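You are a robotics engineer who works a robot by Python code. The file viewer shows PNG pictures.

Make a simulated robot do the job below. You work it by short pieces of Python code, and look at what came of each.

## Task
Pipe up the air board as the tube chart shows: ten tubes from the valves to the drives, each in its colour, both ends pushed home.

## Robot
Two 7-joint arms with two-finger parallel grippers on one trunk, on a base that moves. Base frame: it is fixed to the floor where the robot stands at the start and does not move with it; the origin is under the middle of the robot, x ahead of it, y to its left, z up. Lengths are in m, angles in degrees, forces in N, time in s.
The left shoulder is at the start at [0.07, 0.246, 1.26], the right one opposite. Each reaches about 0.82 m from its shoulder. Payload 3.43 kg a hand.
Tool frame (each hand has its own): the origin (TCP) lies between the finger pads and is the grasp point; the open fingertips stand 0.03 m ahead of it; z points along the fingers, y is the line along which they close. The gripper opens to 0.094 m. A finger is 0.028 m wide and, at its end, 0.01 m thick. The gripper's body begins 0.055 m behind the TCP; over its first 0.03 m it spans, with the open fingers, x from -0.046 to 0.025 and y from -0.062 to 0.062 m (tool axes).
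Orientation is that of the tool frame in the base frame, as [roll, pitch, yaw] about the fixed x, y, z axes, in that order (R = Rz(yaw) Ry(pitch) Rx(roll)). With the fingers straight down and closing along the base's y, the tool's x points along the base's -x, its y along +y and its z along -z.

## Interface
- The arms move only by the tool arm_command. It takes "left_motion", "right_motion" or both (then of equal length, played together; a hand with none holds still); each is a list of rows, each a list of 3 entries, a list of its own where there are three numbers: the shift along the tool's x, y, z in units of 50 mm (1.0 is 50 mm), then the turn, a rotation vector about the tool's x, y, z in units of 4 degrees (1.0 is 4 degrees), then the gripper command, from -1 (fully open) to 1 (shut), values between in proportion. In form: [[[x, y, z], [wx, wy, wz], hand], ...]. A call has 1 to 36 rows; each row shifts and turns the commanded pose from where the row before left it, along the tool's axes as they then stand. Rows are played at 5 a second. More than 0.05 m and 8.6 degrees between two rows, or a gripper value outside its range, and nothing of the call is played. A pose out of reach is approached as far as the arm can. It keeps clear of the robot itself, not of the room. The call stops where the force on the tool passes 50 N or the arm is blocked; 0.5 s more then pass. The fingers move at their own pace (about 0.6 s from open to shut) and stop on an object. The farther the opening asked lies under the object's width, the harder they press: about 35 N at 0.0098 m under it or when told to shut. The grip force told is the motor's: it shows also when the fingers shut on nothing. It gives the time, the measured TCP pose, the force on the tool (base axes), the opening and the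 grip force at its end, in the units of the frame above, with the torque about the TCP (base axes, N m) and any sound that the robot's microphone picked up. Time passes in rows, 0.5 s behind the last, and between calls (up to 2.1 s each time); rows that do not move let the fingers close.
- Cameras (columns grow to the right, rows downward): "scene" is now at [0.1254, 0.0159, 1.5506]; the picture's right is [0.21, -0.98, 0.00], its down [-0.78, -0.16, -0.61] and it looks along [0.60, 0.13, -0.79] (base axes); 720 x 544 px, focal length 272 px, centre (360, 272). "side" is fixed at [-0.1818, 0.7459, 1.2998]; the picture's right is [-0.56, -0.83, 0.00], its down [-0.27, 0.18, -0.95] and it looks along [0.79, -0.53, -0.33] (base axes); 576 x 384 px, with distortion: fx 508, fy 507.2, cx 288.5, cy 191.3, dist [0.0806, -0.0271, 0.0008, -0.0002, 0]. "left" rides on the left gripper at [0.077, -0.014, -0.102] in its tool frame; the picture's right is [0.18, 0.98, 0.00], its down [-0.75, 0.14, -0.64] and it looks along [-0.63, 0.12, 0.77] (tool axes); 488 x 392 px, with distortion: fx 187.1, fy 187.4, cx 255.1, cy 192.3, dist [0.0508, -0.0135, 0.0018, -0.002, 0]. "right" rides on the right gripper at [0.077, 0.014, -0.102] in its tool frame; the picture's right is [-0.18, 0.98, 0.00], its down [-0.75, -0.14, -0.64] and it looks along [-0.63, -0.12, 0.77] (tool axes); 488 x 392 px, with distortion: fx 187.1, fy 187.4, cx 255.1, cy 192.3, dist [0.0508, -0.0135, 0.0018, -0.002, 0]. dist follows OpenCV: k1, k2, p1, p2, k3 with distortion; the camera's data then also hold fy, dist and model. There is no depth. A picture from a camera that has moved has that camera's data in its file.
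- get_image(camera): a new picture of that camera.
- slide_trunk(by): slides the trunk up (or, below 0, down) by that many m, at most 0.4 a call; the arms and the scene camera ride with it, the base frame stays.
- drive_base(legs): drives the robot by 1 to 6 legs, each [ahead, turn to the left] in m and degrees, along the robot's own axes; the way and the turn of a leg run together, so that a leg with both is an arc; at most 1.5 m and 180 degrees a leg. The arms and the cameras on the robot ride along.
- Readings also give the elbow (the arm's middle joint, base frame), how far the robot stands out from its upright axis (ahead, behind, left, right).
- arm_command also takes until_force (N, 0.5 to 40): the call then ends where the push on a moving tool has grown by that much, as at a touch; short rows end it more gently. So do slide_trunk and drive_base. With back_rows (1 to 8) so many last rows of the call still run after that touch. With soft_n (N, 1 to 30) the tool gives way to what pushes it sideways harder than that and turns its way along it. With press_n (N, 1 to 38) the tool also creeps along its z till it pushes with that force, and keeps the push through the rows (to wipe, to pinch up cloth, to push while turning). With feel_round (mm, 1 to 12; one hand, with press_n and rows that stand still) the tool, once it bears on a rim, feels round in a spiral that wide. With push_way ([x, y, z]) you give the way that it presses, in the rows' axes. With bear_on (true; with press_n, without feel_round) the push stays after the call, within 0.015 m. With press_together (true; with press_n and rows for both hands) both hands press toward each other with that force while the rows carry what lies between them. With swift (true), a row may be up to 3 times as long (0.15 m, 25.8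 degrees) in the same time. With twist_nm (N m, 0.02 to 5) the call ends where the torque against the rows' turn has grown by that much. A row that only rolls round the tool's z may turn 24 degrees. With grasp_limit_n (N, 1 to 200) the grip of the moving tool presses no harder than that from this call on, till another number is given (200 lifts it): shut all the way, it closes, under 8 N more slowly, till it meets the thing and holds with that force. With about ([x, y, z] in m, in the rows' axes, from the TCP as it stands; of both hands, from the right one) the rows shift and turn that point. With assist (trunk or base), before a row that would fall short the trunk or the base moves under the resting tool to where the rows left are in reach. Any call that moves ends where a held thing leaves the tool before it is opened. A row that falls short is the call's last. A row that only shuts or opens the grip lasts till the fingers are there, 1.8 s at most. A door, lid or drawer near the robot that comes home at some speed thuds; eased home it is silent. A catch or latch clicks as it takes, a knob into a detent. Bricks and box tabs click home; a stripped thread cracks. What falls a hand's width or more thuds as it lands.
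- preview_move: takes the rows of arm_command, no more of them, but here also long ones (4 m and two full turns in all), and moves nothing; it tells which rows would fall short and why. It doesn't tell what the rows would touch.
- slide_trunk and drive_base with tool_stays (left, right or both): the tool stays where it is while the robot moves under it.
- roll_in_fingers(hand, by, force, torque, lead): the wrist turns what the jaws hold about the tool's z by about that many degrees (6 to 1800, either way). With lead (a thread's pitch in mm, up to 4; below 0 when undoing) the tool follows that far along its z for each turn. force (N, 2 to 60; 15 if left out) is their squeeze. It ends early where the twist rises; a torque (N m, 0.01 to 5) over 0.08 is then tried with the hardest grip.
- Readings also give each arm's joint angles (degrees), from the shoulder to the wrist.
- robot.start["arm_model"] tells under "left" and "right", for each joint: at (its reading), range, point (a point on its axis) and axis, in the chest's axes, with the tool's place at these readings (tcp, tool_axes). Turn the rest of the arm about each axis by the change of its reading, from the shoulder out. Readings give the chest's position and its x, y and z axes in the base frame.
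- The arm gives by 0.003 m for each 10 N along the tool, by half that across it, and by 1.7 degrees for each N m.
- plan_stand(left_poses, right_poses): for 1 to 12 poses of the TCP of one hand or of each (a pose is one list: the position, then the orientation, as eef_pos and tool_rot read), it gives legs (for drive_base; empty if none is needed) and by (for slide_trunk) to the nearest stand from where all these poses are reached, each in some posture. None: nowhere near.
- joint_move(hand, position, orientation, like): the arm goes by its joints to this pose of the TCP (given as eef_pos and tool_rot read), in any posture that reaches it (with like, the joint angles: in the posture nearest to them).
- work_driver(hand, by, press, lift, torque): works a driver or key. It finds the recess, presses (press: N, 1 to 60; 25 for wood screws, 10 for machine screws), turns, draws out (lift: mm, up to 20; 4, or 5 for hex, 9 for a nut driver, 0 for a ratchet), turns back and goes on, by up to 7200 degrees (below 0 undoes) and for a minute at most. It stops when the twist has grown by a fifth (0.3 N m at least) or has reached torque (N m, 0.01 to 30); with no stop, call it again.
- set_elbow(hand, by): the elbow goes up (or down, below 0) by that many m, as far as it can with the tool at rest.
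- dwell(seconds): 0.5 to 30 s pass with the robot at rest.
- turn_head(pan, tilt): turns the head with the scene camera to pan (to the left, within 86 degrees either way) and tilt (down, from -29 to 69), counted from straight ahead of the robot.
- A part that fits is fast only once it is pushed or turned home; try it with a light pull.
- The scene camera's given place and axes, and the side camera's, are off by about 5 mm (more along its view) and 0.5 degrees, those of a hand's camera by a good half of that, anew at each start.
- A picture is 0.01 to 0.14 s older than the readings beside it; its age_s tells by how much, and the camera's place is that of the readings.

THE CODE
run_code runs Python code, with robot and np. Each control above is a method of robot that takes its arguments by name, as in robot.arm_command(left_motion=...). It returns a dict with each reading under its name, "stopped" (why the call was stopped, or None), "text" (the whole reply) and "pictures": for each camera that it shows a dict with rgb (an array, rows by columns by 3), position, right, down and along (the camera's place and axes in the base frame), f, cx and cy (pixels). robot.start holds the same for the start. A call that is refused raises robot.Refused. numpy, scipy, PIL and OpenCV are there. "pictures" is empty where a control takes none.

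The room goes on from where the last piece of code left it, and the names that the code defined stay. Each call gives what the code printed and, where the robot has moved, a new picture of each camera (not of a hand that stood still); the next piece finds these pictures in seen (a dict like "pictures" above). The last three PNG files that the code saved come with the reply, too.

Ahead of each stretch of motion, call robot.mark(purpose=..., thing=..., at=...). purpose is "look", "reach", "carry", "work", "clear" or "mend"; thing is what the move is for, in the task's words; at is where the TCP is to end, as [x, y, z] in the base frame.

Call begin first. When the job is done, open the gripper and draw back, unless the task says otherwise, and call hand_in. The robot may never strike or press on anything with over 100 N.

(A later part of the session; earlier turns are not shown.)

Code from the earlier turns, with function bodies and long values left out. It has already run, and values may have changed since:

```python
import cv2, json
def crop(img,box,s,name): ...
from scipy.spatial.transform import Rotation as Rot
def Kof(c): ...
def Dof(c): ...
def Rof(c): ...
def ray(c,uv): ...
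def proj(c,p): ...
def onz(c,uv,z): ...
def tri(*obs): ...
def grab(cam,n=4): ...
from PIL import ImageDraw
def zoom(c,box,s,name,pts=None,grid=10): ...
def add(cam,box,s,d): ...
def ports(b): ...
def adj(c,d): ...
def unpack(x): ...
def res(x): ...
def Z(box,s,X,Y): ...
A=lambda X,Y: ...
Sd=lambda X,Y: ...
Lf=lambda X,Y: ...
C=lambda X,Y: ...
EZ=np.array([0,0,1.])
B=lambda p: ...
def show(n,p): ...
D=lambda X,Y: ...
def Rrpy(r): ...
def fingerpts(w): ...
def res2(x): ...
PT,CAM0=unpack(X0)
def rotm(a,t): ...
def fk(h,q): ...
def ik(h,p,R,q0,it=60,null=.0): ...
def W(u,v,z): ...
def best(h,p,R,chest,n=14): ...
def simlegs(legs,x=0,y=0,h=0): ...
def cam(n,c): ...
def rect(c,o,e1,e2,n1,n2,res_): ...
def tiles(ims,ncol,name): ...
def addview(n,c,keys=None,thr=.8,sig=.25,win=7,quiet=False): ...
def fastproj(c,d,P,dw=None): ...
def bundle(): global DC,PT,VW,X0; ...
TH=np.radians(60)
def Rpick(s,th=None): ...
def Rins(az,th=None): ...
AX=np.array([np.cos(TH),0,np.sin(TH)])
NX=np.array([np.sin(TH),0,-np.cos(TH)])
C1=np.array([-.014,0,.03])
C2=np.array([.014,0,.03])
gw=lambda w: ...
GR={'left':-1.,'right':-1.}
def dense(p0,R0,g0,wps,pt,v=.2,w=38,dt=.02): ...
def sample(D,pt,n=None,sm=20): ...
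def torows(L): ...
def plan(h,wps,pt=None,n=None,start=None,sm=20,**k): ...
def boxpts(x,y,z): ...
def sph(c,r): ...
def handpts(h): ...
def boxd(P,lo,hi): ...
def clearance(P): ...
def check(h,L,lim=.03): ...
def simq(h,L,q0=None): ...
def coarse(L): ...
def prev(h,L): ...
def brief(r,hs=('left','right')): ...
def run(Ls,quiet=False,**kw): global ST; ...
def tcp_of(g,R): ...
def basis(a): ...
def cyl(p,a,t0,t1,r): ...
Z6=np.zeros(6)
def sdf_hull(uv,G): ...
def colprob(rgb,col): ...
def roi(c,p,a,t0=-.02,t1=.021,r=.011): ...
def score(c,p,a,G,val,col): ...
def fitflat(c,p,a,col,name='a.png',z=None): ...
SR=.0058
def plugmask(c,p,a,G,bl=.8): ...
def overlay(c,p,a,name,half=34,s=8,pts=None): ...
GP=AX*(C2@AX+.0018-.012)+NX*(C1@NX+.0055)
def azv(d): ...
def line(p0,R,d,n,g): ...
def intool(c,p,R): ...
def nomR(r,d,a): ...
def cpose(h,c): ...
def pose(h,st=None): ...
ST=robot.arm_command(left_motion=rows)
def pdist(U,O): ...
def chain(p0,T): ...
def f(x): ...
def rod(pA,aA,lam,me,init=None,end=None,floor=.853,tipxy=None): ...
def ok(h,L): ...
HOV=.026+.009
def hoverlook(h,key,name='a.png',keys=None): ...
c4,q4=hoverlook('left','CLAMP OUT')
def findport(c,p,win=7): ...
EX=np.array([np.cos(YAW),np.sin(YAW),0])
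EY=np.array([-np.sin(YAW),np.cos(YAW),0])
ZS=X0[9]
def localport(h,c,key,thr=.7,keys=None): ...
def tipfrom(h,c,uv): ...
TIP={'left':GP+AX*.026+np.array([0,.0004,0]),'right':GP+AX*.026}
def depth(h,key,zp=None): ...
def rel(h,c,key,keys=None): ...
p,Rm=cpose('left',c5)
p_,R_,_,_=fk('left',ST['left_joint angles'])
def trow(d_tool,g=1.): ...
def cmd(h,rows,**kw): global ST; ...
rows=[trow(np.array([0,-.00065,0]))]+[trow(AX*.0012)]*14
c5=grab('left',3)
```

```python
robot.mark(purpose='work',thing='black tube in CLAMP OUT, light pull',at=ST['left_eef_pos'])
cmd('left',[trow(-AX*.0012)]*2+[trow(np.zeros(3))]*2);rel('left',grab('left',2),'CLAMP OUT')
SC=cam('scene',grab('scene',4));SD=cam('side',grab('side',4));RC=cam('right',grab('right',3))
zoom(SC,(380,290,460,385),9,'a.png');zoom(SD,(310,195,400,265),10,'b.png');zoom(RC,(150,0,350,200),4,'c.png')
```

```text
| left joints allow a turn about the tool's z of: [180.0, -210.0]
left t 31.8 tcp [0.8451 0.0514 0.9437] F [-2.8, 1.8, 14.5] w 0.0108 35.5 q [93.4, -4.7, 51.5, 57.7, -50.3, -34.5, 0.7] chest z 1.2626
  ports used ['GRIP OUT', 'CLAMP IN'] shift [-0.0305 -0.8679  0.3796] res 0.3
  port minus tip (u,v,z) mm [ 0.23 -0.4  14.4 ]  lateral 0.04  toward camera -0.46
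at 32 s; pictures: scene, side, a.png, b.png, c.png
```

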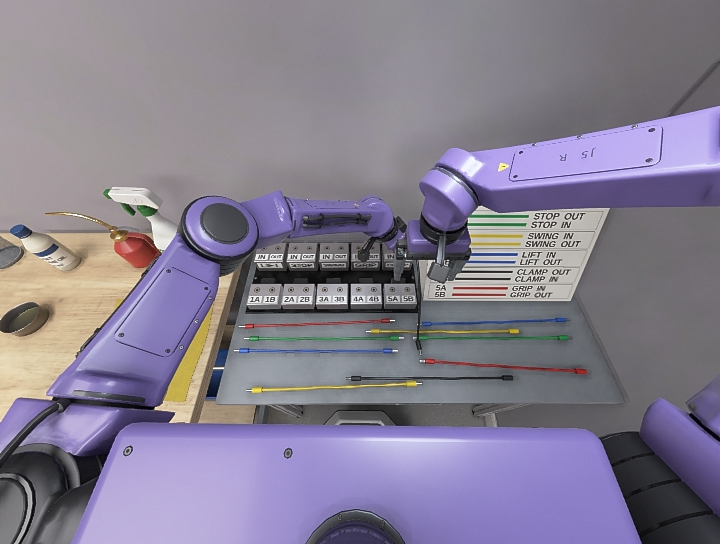

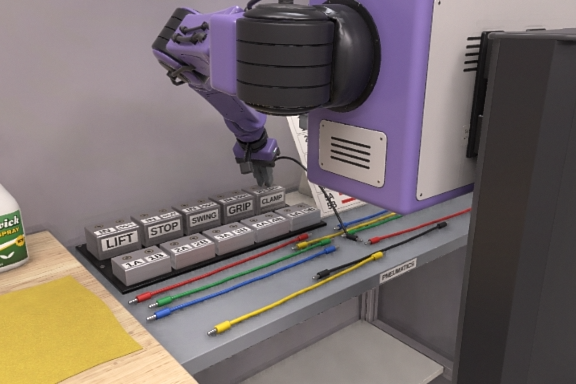

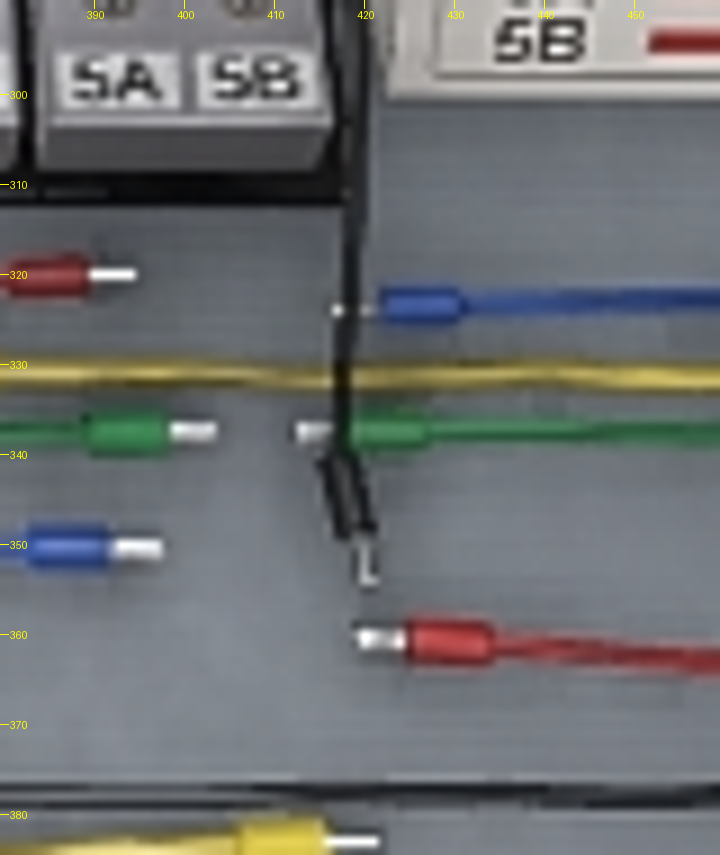

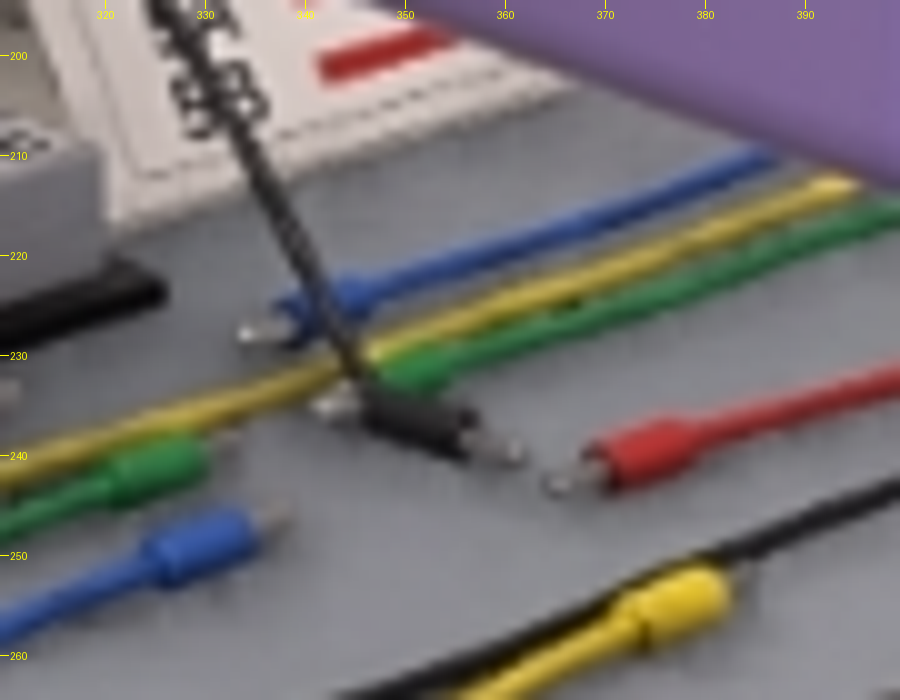

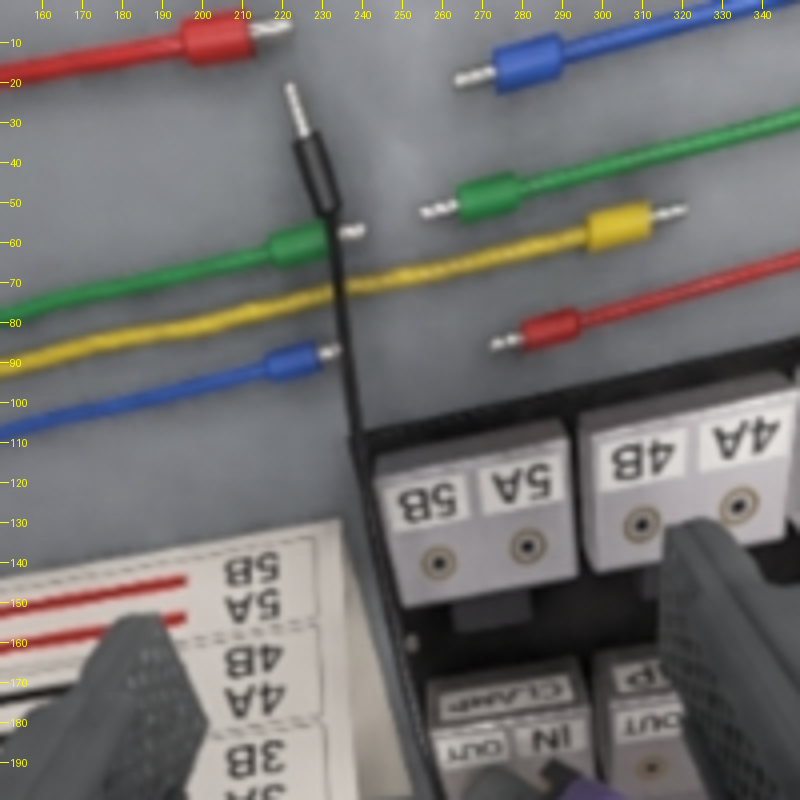

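```python
cmd('left',[trow(-AX*.003)]*2+[trow(np.zeros(3))]*2);rel('left',grab('left',2),'CLAMP OUT')
```

```text
| left joints allow a turn about the tool's z of: [180.0, -210.0]
left t 32.7 tcp [0.8455 0.0511 0.9441] F [-1.2, -0.2, 0.8] w 0.0108 35.4 q [93.8, -4.8, 51.4, 57.9, -49.8, -35.2, 0.9] chest z 1.2621
  ports used ['GRIP OUT', 'CLAMP IN'] shift [-1.2012 -0.3853  0.3909] res 0.3
  port minus tip (u,v,z) mm [ 0.31 -0.46 14.12]  lateral 0.04  toward camera -0.55
at 33 s; pictures: scene, side
```

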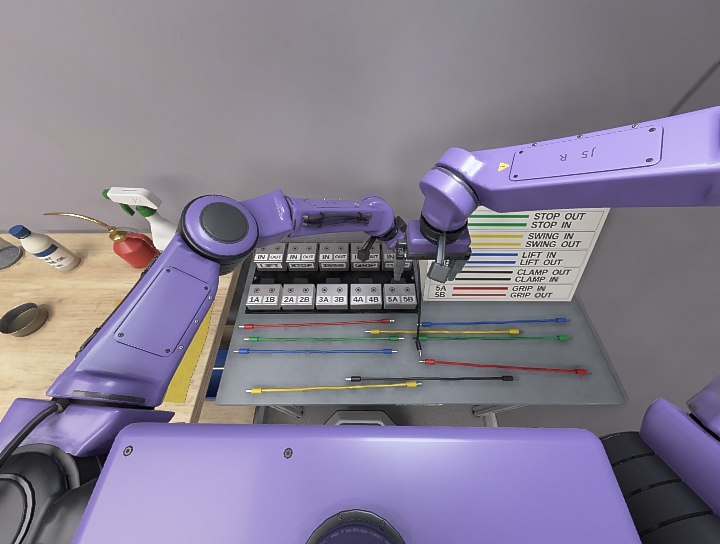

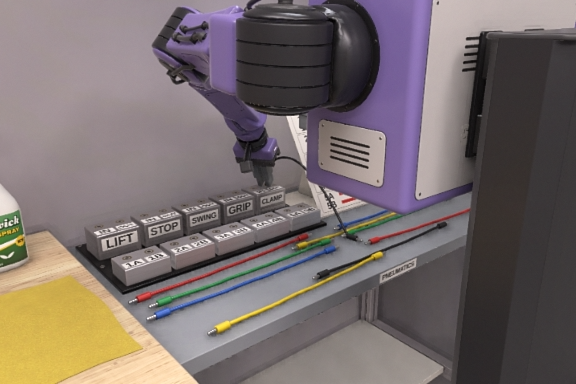

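```python
cmd('left',[trow(-AX*.002)]+[trow(np.zeros(3))]*2)
p,Rm=pose('left');g=p+Rm@GP
L=[(p,Rm,1.),(p,Rm,gw(.026)),(p,Rm,gw(.026))];GR['left']=gw(.026)
L+=plan('left',[(g-Rm[:,2]*.05,Rm,None,.12),(W(.68,.36,1.03),Rins(100,np.radians(75)))],start=(p,Rm))[1:]
print(check('left',L))
if ok('left',L):
    robot.mark(purpose='clear',thing='black tube in CLAMP OUT',at=L[-1][0].round(3).tolist())
    run({'left':L})
SC=cam('scene',grab('scene',4));SD=cam('side',grab('side',4));RC=cam('right',grab('right',3))
zoom(SD,(240,130,400,265),7,'b.png')
pk,ak=fitflat(RC,onz(RC,(228.3,42.5),ZS),azv(190),'k',name='a.png',z=ZS)
```

```text
| left joints allow a turn about the tool's z of: [180.0, -210.0]
left t 33.4 tcp [0.8469 0.051  0.9444] F [1.6, -0.3, 0.1] w 0.0108 35.4 q [94.1, -4.8, 51.2, 58.2, -50.0, -35.0, 1.2] chest z 1.2621
{'wall': (0.023, 0)}
  | left joints allow a turn about the tool's z of: [160.0, -280.0]
left t 38.1 tcp [0.679  0.3765 1.0565] F [0.6, 0.8, 0.3] w 0.0259 0.0 q [138.4, 57.2, 31.9, 123.1, -50.7, -61.7, -17.2] chest z 1.2621
  err mm [ 0.2177  1.0421 -1.6629] deg [-0.06  0.14 -0.18]
fit [0.5831 0.0115 0.8565] az -176.5 misfit 0.36
at 38 s; pictures: scene, left, side, b.png, a.png
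```

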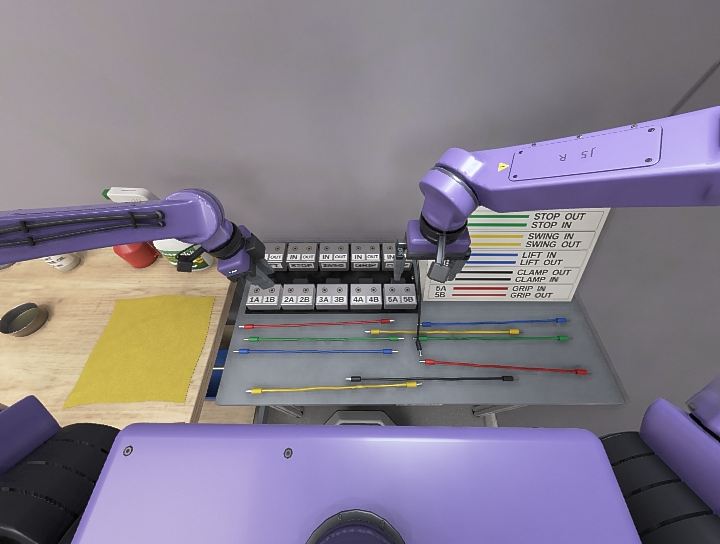

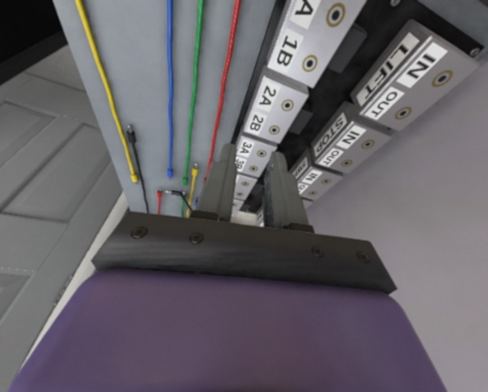

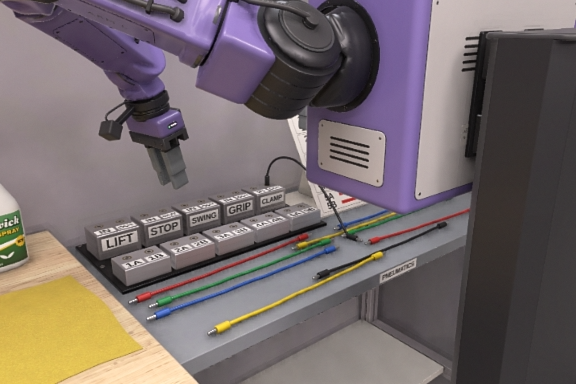

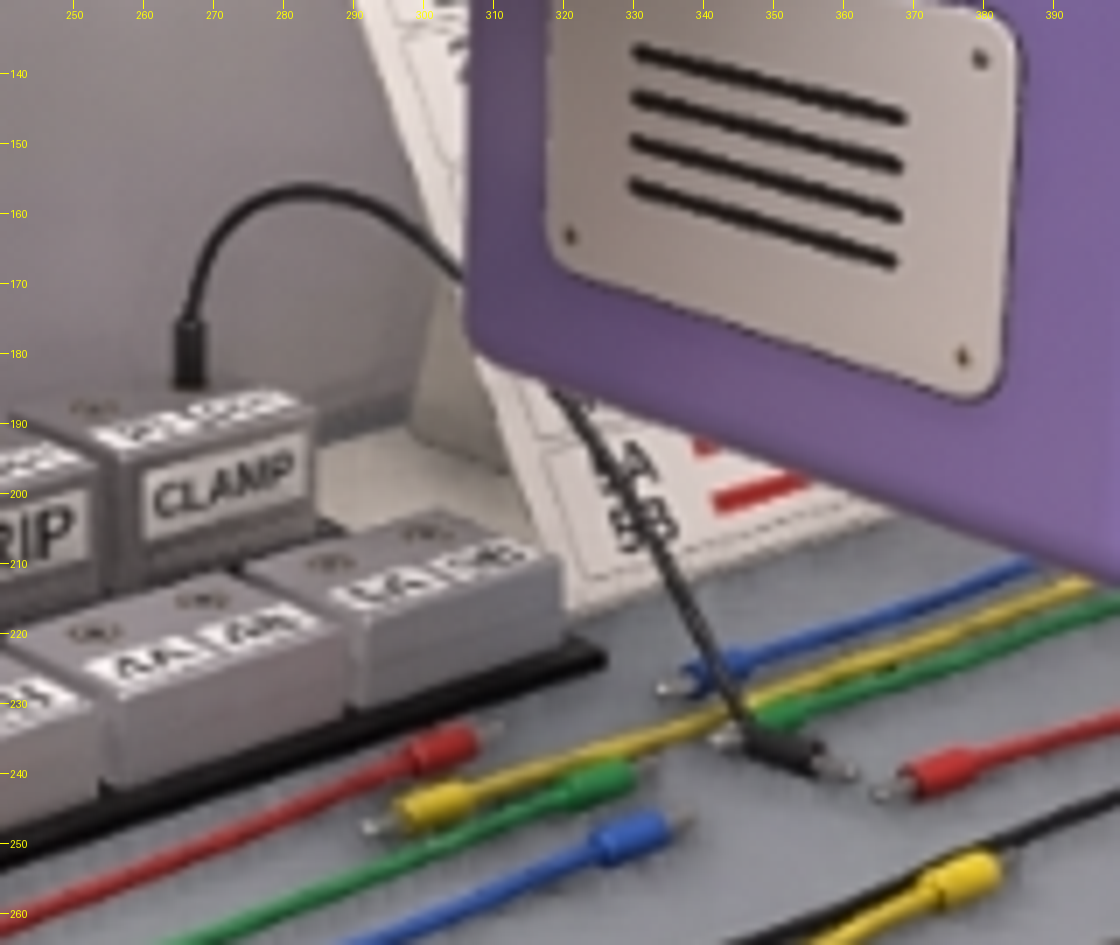

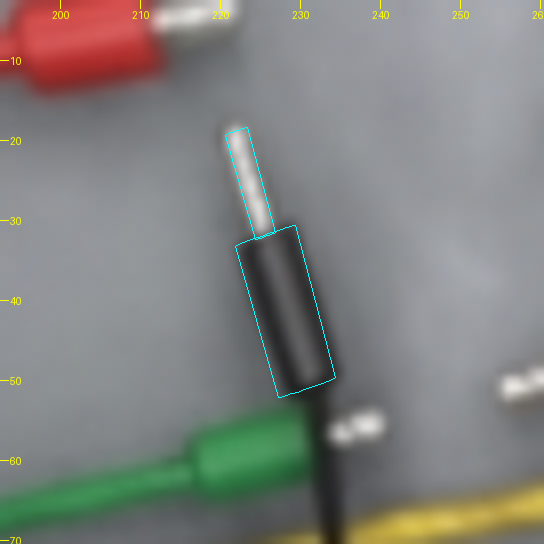

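```python
LC=cam('left',grab('left',3))
tiles([np.array(overlay(c_,pk,ak,None,half=20,s=12)) for c_ in(SD,LC,SC)],3,'a.png')
pg,ag=fitflat(RC,PT['g2L'],EY,'g',name=None,z=ZS);print(B(PT['g2L']))
def geom(th,marg=.0018,low=.0055):
    A_=np.array([np.cos(th),0,np.sin(th)]);N_=np.array([np.sin(th),0,-np.cos(th)])
    return A_,N_,A_*(C2@A_+marg-.012)+N_*(C1@N_+low)
for thd in(45,50,55,60):
    th=np.radians(thd);A_,N_,G_=geom(th);R=Rpick(azv(190),th)
    L=plan('right',[(pk+.035*EZ-EX*.008,R,gw(.024)),(pk,R)],pt=G_)
    print(thd,check('right',L),prev('right',L),simq('right',L)[-1].round())
```

```text
fit [ 0.6014 -0.0026  0.8565] az 91.3 misfit 0.028
[ 0.6    -0.0006  0.8565]
45 {'valves': (0.009, 9), 'chart': (0.016, 9)} every row is in reach [  86.   23.   53.   84.   92.  102. -172.    7.]
50 {'chart': (0.016, 9), 'valves': (0.006, 10)} right hand would fall short: row 8, 9, 10 (row 8: joint 7 at its end (1 is at the shoulder); short by 0.011 m and 2.0 degrees; another posture of the arm reaches the last pose; with assist the robot looks for a place from which the rows are in reach) [  83.   21.   54.   79.   91.  109. -172.   26.]
55 {'valves': (0.004, 11), 'chart': (0.013, 11), 'table': (0.026, 11)} right hand would fall short: row 8, 9, 10 (row 8: joint 7 at its end (1 is at the shoulder); short by 0.007 m and 2.0 degrees; another posture of the arm reaches the last pose; with assist the robot looks for a place from which the rows are in reach) [  81.   19.   54.   73.   90.  116. -172.   46.]
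60 {'chart': (0.002, 11), 'valves': (0.0, 11), 'table': (0.018, 11), 'drives': (0.017, 11)} right hand would fall short: row 8, 9, 10 (row 8: joint 7 at its end (1 is at the shoulder); short by 0.019 m and 5.0 degrees; another posture of the arm reaches the last pose; with assist the robot looks for a place from which the rows are in reach) [  79.   15.   52.   67.   90.  122. -172.   69.]
at 38 s; pictures: scene, side, a.png
```

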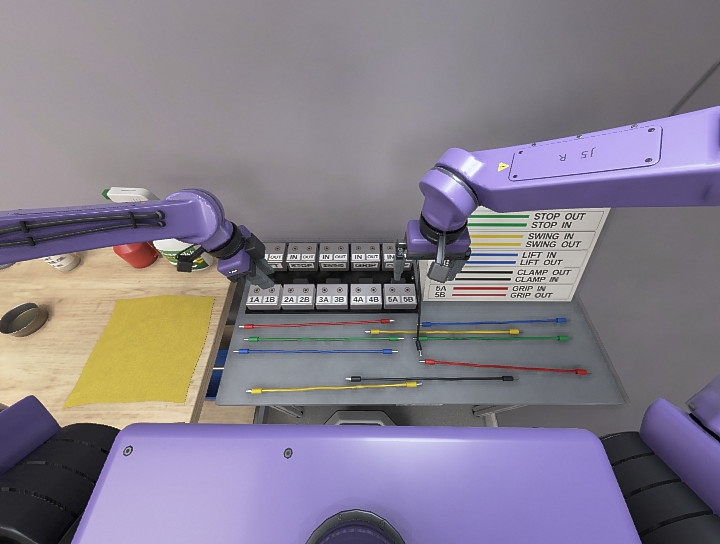

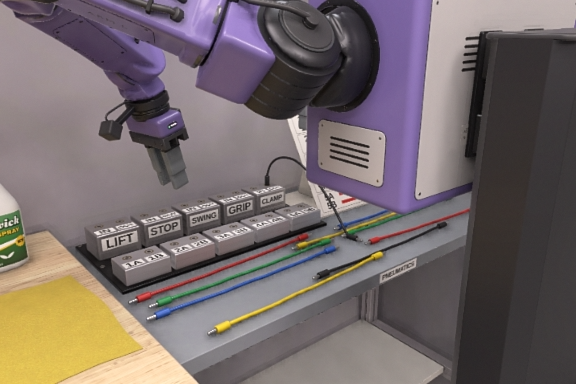

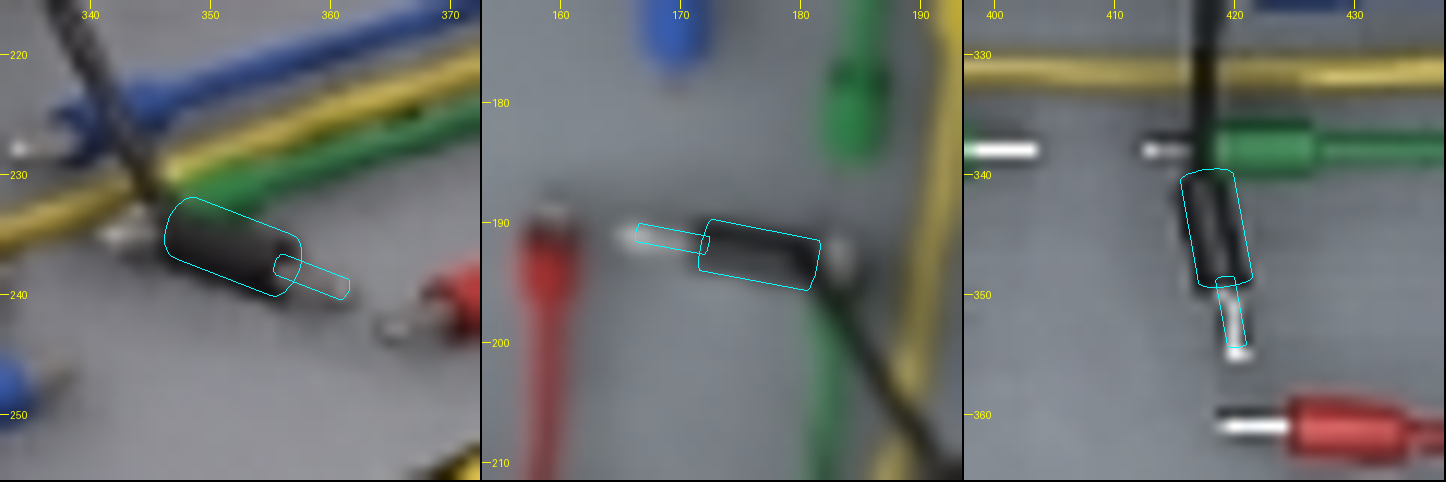

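```python
def chestnow(): return np.array(ST['chest position']),np.array(ST['chest axes']).T
th2=np.radians(48);A2,N2,G2=geom(th2)
c_,Rc=chestnow();q0=np.array(ST['right_joint angles'])
R=Rpick(azv(188),th2)
for up in(.05,.10):
    pp=pk+up*EZ-EX*.01-R@G2
    for seed in([90,20,55,90,-100,-100,60],[100,30,45,95,-70,-100,60]):
        q,e=ik('right',Rc.T@(pp-c_),Rc.T@R,seed,null=.2);print(up,q.round(),e)
    Lj=[]
    for t in np.linspace(0,1,21):
        p_,R_,P_,_=fk('right',q0+(q-q0)*t);Lj.append((c_+Rc@p_,Rc@R_,0))
    print(check('right',Lj,.08));print(np.array([B(x[0]+x[1][:,2]*.03) for x in Lj])[::2].round(2).tolist())
for n,p_,R_ in [('4A',PT['4A']+.03*EZ,Rins(200,th2)),('5B',PT['5B']+.03*EZ,Rins(190)),('2A',PT['2A']+.03*EZ,Rins(200)),('k2R',PT['k2R'],Rpick(-EY)),('r1R',PT['r1R'],Rpick(-EY)),('y1R',PT['y1R'],Rpick(-EY)),('b2R',PT['b2R'],Rpick(-EY))]:
    print(n,best('right',p_-R_@GP,R_,chestnow()))
```

```text
0.05 [  90.   28.   56.   91.  -19. -109.   77.] 3.541940528382768e-11
0.05 [  96.   24.   48.   91.  -15. -102.   70.] 3.0964192093891835e-11
{'chart': (0.033, 20), 'valves': (0.053, 20)}
[[0.65, 0.04, 1.09], [0.73, 0.07, 1.08], [0.78, 0.11, 1.09], [0.81, 0.15, 1.1], [0.8, 0.2, 1.11], [0.77, 0.23, 1.1], [0.71, 0.24, 1.08], [0.66, 0.22, 1.04], [0.61, 0.17, 0.99], [0.58, 0.1, 0.95], [0.57, 0.01, 0.91]]
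0.1 [  98.   30.   55.   96.  -12. -111.   80.] 3.125712828881579e-11
0.1 [ 104.   26.   47.   96.   -9. -105.   73.] 2.6149406967485755e-11
{'chart': (0.057, 20)}
[[0.65, 0.04, 1.09], [0.73, 0.07, 1.09], [0.78, 0.11, 1.1], [0.8, 0.16, 1.11], [0.79, 0.2, 1.13], [0.75, 0.23, 1.13], [0.7, 0.24, 1.11], [0.64, 0.22, 1.08], [0.6, 0.17, 1.04], [0.57, 0.1, 0.99], [0.57, 0.01, 0.96]]
4A {np.True_: (28, array([103.,  13.,  45., 116.,  11.,  63., -81.])), np.False_: (28, array([  90.,   23.,   58.,  116., -135.,  -71.,  121.]))}
5B {np.True_: (21, array([119.,  25.,  31., 123.,  30.,  46., -80.])), np.False_: (21, array([  97.,   45.,   54.,  123., -121.,  -65.,  106.]))}
2A {np.True_: (14, array([  74.,   -9.,   79.,   78.,   23.,   82., -126.])), np.False_: (13, array([  78.,  -10.,   76.,   78., -108.,  -80.,  102.]))}
k2R {np.False_: (21, array([ 98.,  10.,  17., 123., -71., -99.,  53.])), np.True_: (21, array([ 85.,  34.,  34., 123.,  12., 133., 145.]))}
r1R {np.False_: (3, array([  78.,  -20.,   46.,   60.,  -35., -140.,   45.])), np.True_: (1, array([ 80., -22.,  42.,  60.,  45., 135., 120.]))}
y1R {np.False_: (9, array([  83.,  -14.,   43.,   98.,  -35., -128.,   68.])), np.True_: (10, array([ 72.,  -4.,  53.,  98.,  21., 154., 138.]))}
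b2R {np.True_: (47, array([ 95.,  53.,  29.,  97.,  15., 103., 125.])), np.False_: (47, array([100.,  45.,  19.,  97., -98., -95.,  10.]))}
at 38 s; pictures: none, as the robot has not moved
```

```python
def rpy(R): return Rot.from_matrix(R).as_euler('xyz',degrees=True).tolist()
pp=pk+.10*EZ-EX*.012-R@G2
robot.mark(purpose='reach',thing='black tube, free end',at=(pk-R@G2).round(4).tolist())
ST=robot.joint_move(hand='right',position=pp.tolist(),orientation=rpy(R),like=[104,26,47,96,-9,-105,73]);brief(ST,['right'])
L=plan('right',[(pk+.075*EZ-EX*.012,R,gw(.026),.08),(pk+.025*EZ-EX*.010,R,gw(.026),.1)],pt=G2)
if ok('right',L): run({'right':L})
c=grab('right',3);RC=cam('right',c);p,Rm=cpose('right',c)
pk2,ak2=fitflat(RC,pk,ak,'k',name=None,z=ZS);overlay(RC,pk2,ak2,'a.png',half=45,pts=proj(RC,p+fingerpts(ST['right_gripper_width'])@Rm.T))
zoom(grab('side',2),(240,130,400,265),7,'b.png')
```

```text
right t 42.2 tcp [0.5911 0.0142 0.983 ] F [-0.6, -1.3, 0.1] w 0.0939 0.1 q [103.8, 26.2, 47.5, 96.7, -9.3, -105.5, 73.4] chest z 1.2619
  | right joints allow a turn about the tool's z of: [150.0, -290.0]
right t 44.6 tcp [0.595  0.0126 0.9072] F [0.4, 0.3, 0.1] w 0.0265 0.0 q [93.0, 21.6, 46.3, 87.1, -16.1, -100.4, 67.6] chest z 1.2621
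  err mm [ 0.4716 -0.5094  0.8858] deg [-0.27  0.17  0.36]
fit [0.5864 0.0144 0.8565] az -172.3 misfit 0.601
at 45 s; pictures: scene, right, side, a.png, b.png
```

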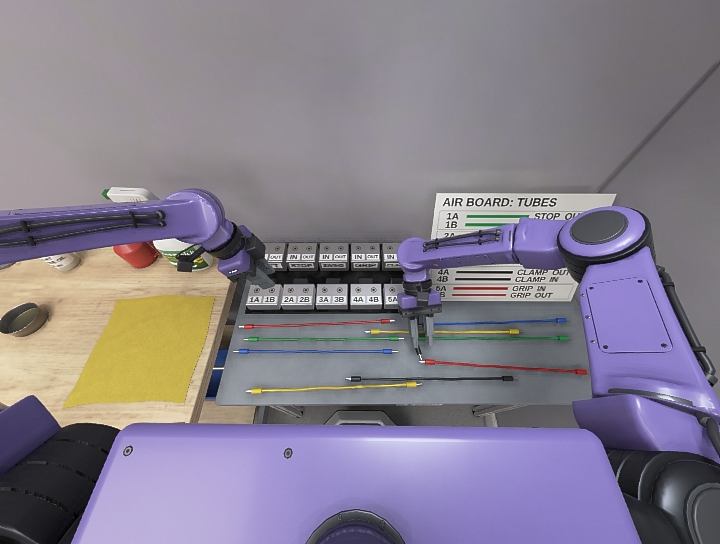

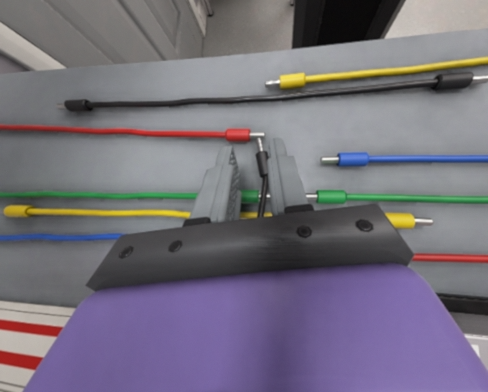

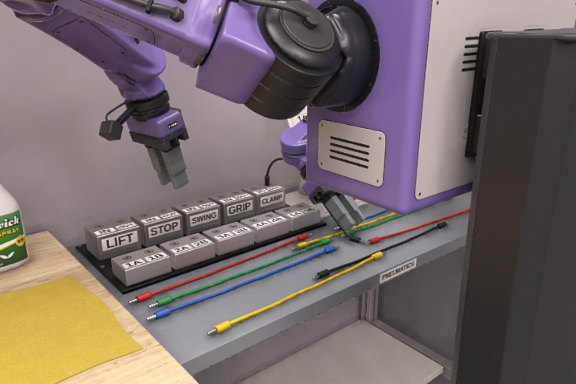

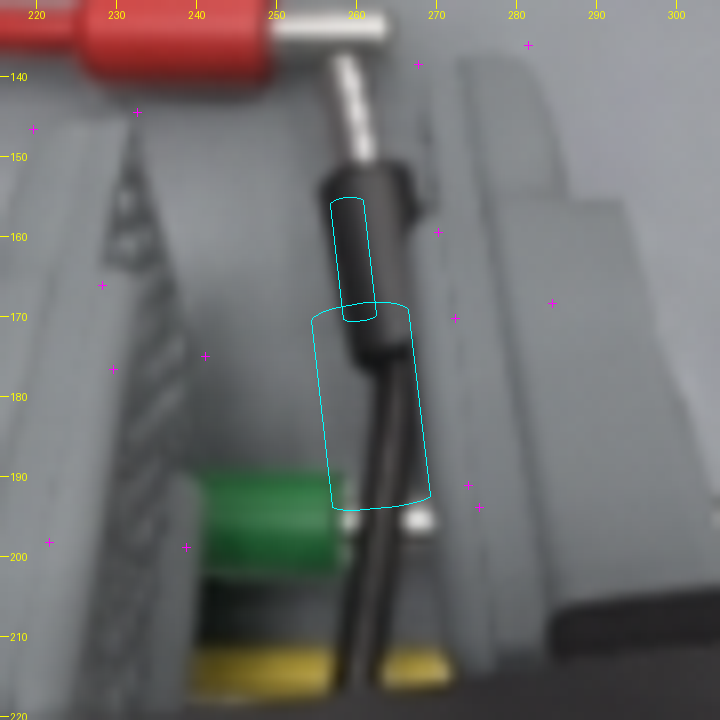

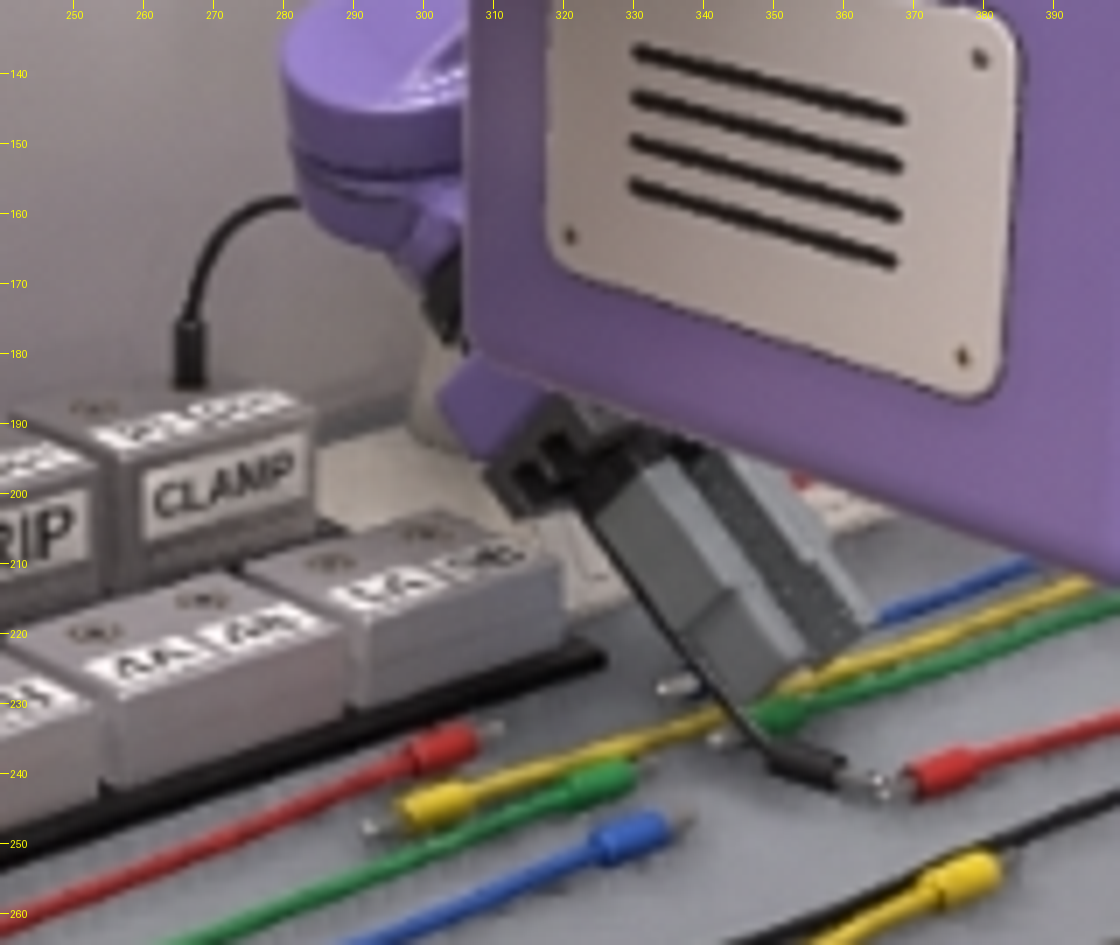

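```python
pk2,ak2=fitflat(RC,onz(RC,(262.5,163.5),ZS),ak,'k',name=None,z=ZS);overlay(RC,pk2,ak2,'b.png')
R=Rpick(ak2,th2)
L=plan('right',[(pk2+.003*EZ+ak2*.006,R,gw(.026),.04)],pt=G2,sm=10)
print(check('right',L))
if ok('right',L): run({'right':L},until_force=3)
c=grab('right',3);RC=cam('right',c);p,Rm=cpose('right',c)
overlay(RC,p+Rm@G2-.003*EZ,Rm@A2,'a.png',half=45,pts=proj(RC,p+fingerpts(ST['right_gripper_width'])@Rm.T))
zoom(grab('side',2),(280,170,400,265),8,'c.png')
```

```text
fit [0.5695 0.0145 0.8565] az -172.5 misfit 0.333
{'chart': (0.019, 4), 'valves': (0.021, 5)}
  | right joints allow a turn about the tool's z of: [150.0, -290.0]
right t 46.1 tcp [0.5858 0.0165 0.8841] F [-0.6, -0.7, 1.0] w 0.0265 0.0 q [89.8, 21.6, 46.7, 86.6, -19.5, -97.2, 67.4] chest z 1.2621
  err mm [ 1.3467 -1.3784 -0.6101] deg [-0.22 -0.34 -0.13]
at 46 s; pictures: scene, right, side, b.png, a.png, c.png
```

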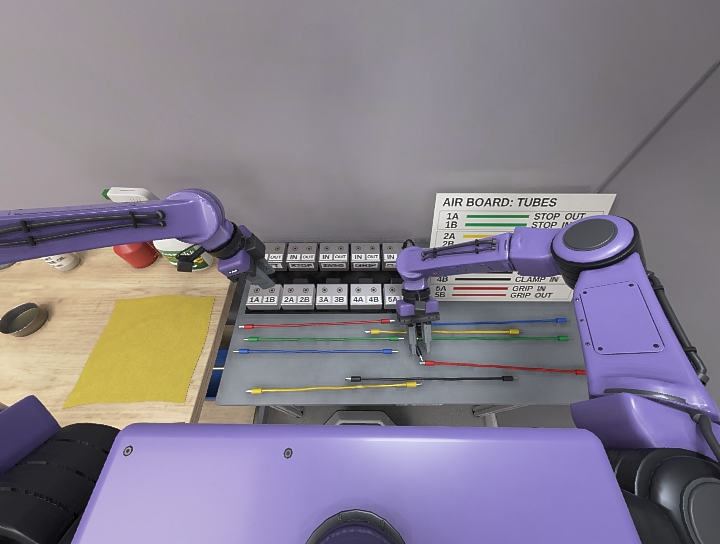

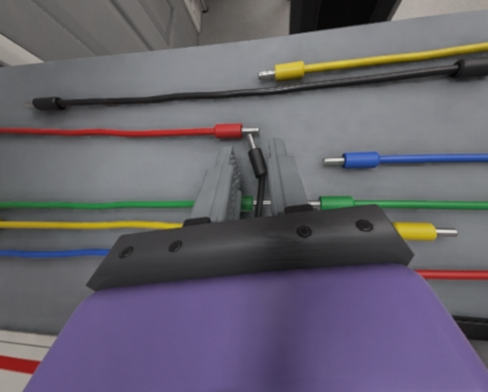

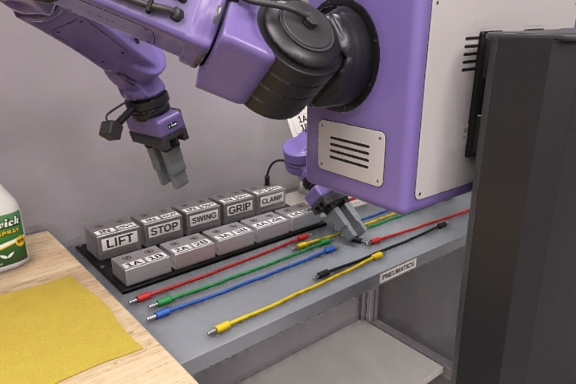

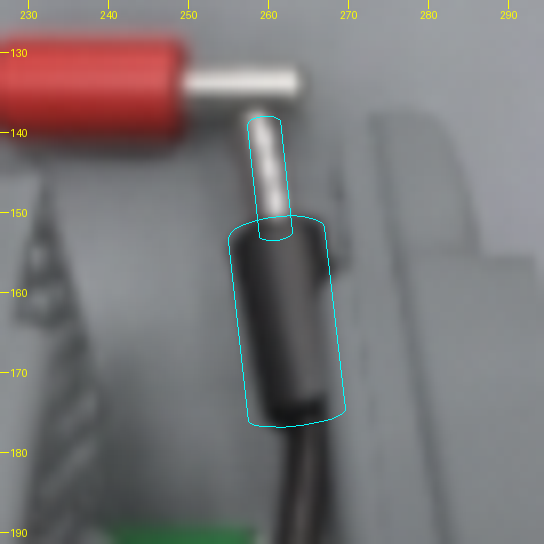

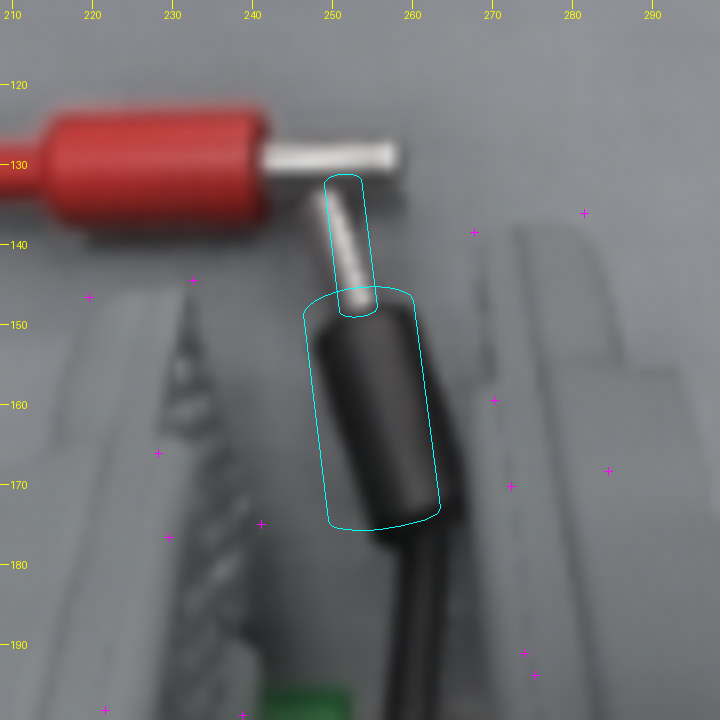

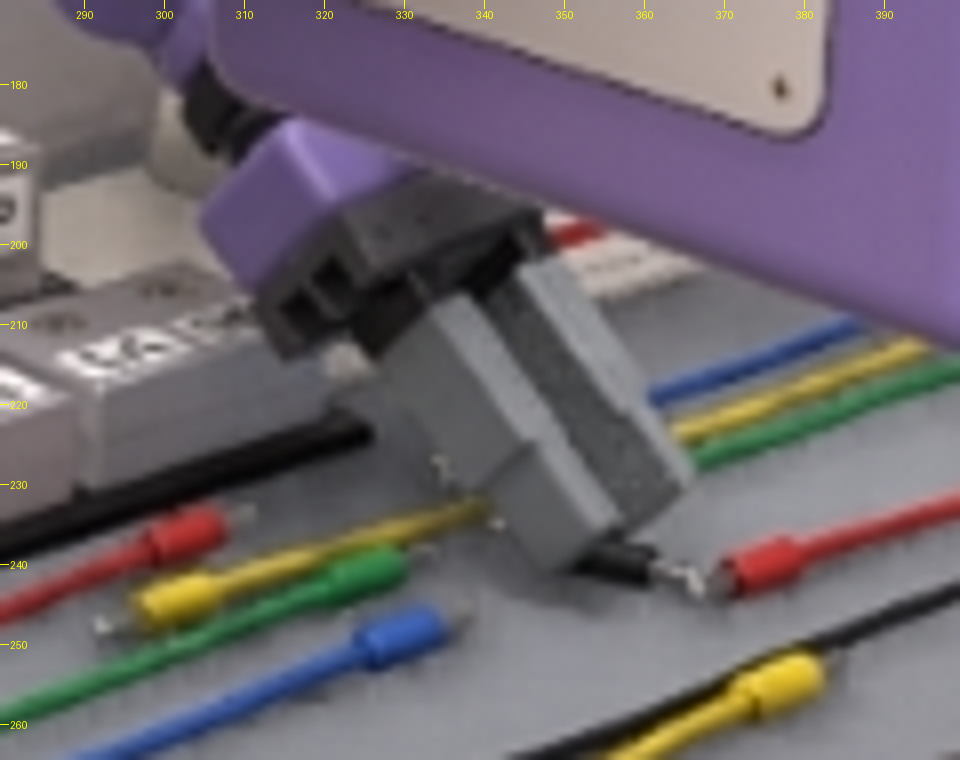

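```python
pk3,ak3=fitflat(RC,onz(RC,(256.5,161),ZS),Rot.from_rotvec([0,0,.12]).apply(ak2),'k',name='b.png',z=ZS)
e=Rm.T@(pk3-p)-G2;print('along',e@A2,'lat',e[1],'n',e@N2)
R=Rpick(Rot.from_rotvec([0,0,-.07]).apply(ak3),th2)
tg=pk3-ak3*.0003;tg[2]=.8560
L=[(p,Rm,GR['right']),(tg-R@G2,R,gw(.022))]
rows=torows(L)+[trow(np.zeros(3),1.)]*2
cmd('right',rows)
c=grab('right',3);RC=cam('right',c);p,Rm=cpose('right',c)
overlay(RC,p+Rm@G2,Rm@A2,'a.png',half=34,s=10)
```

```text
fit [0.5675 0.0147 0.8565] az -166.0 misfit 0.329
along -0.0027517311742077774 lat 0.0020682111448063296 n -0.002287312131097027
  | right joints allow a turn about the tool's z of: [150.0, -290.0]
right t 47.2 tcp [0.5878 0.0187 0.8832] F [0.1, -2.5, 7.3] w 0.011 35.3 q [89.1, 19.7, 46.8, 84.7, -18.8, -99.1, 66.1] chest z 1.2625
at 47 s; pictures: scene, right, side, b.png, a.png
```

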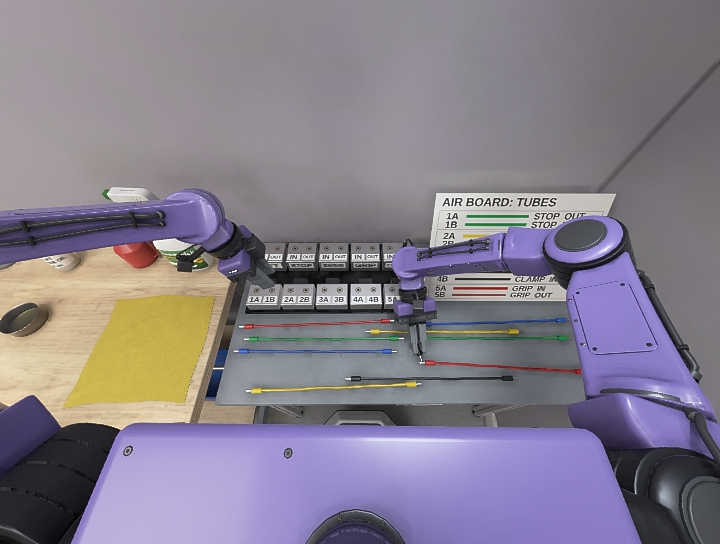

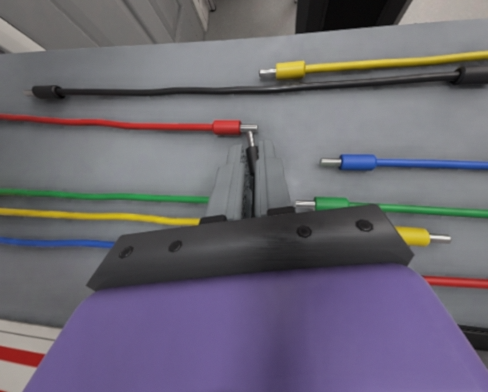

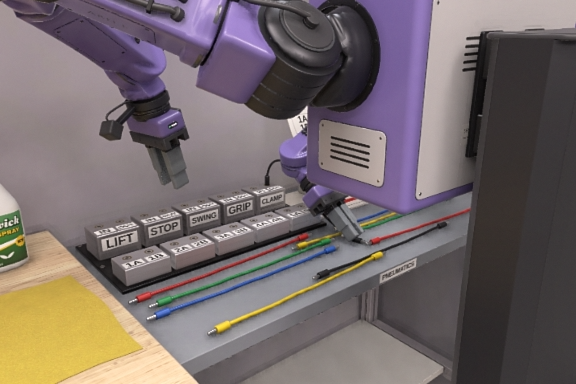

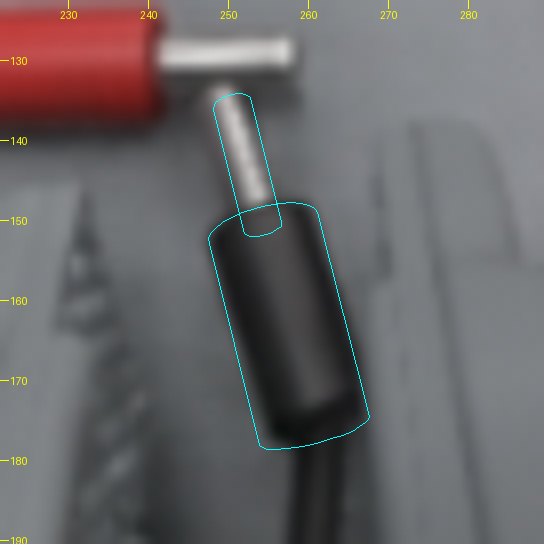

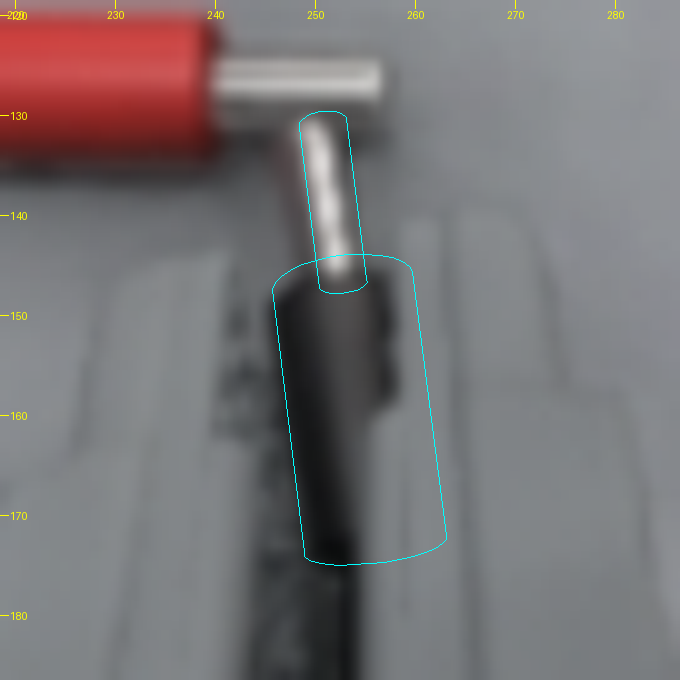

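```python
GEO={'left':(TH,AX,NX,GP),'right':(th2,A2,N2,G2)};TIP['right']=G2+A2*.026
def tipfrom(h,c,uv):
    th,A_,N_,G_=GEO[h];cc=cam(h,c);p,Rm=cpose(h,c);o,d=ray(cc,uv);n=Rm@N_;w=o+d*((p+Rm@G_-o)@n)/(d@n);return Rm.T@(w-p)
def hover(h,key,name='a.png',keys=None):
    th,A_,N_,G_=GEO[h];c=grab(h,4);cc=cam(h,c);p,Rm=cpose(h,c);d=rel(h,c,key,keys);t=p+Rm@TIP[h];pq=t+d
    ring=np.array([pq+.0086*(np.cos(a)*EX+np.sin(a)*EY) for a in np.linspace(0,6.283,9)[:-1]]+[pq])
    u=proj(cc,t);box=(int(u[0])-30,int(u[1])-28,int(u[0])+30,int(u[1])+28)
    im=zoom(cc,box,11,None,pts=proj(cc,ring));dr=ImageDraw.Draw(im)
    for t0,t1,r in[(-.036,-.014,SR),(-.014,0,.0024)]:
        H=cv2.convexHull(fastproj(cc,Z6,cyl(t,Rm@A_,t0,t1,r)).astype(np.float32))[:,0];H=(H+.5-box[:2])*11;dr.line([tuple(x) for x in np.r_[H,H[:1]]],fill=(0,255,255))
    im.save(name);return c,d
port=PT['4A'];p,Rm=pose('right');g=p+Rm@G2;Ri=Rins(197,th2)
L=plan('right',[(g+.035*EZ,Rm,1.,.1),(W(.68,.12,.97),Rins(195,np.radians(70))),(port+EZ*.062,Ri),(port+EZ*(HOV+.002),Ri,1.,.06)],pt=G2,v=.16)
print(check('right',L))
robot.mark(purpose='carry',thing='black tube, second end, to valve 4A',at=(port+.012*EZ-Ri@G2).round(4).tolist())
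if ok('right',L):
    run({'right':L});c6,d=hover('right','4A')
    SD=cam('side',grab('side',3));p,Rm=pose('right');zoom(SD,(215,130,325,250),8,'b.png',pts=proj(SD,np.array([p+Rm@TIP['right'],port])))
```

```text
{'valves': (0.018, 0), 'chart': (0.022, 0)}
  | right joints allow a turn about the tool's z of: [120.0, -120.0]
right t 51.2 tcp [0.7045 0.1633 0.9475] F [-0.3, 0.5, -0.1] w 0.011 35.0 q [101.8, 14.7, 49.0, 116.6, -130.3, -67.3, 132.2] chest z 1.2624
  err mm [ 0.0303  0.7607 -0.412 ] deg [0.09 0.14 0.25]
  ports used ['3A', '3B', '4A', '4B', '5A', '5B'] shift [ 1.0201 -0.0084 -0.5001] res 0.7
  port minus tip (u,v,z) mm [  0.92  -0.9  -11.26]  lateral -1.16  toward camera -0.61
at 54 s; pictures: scene, right, side, a.png, b.png
```

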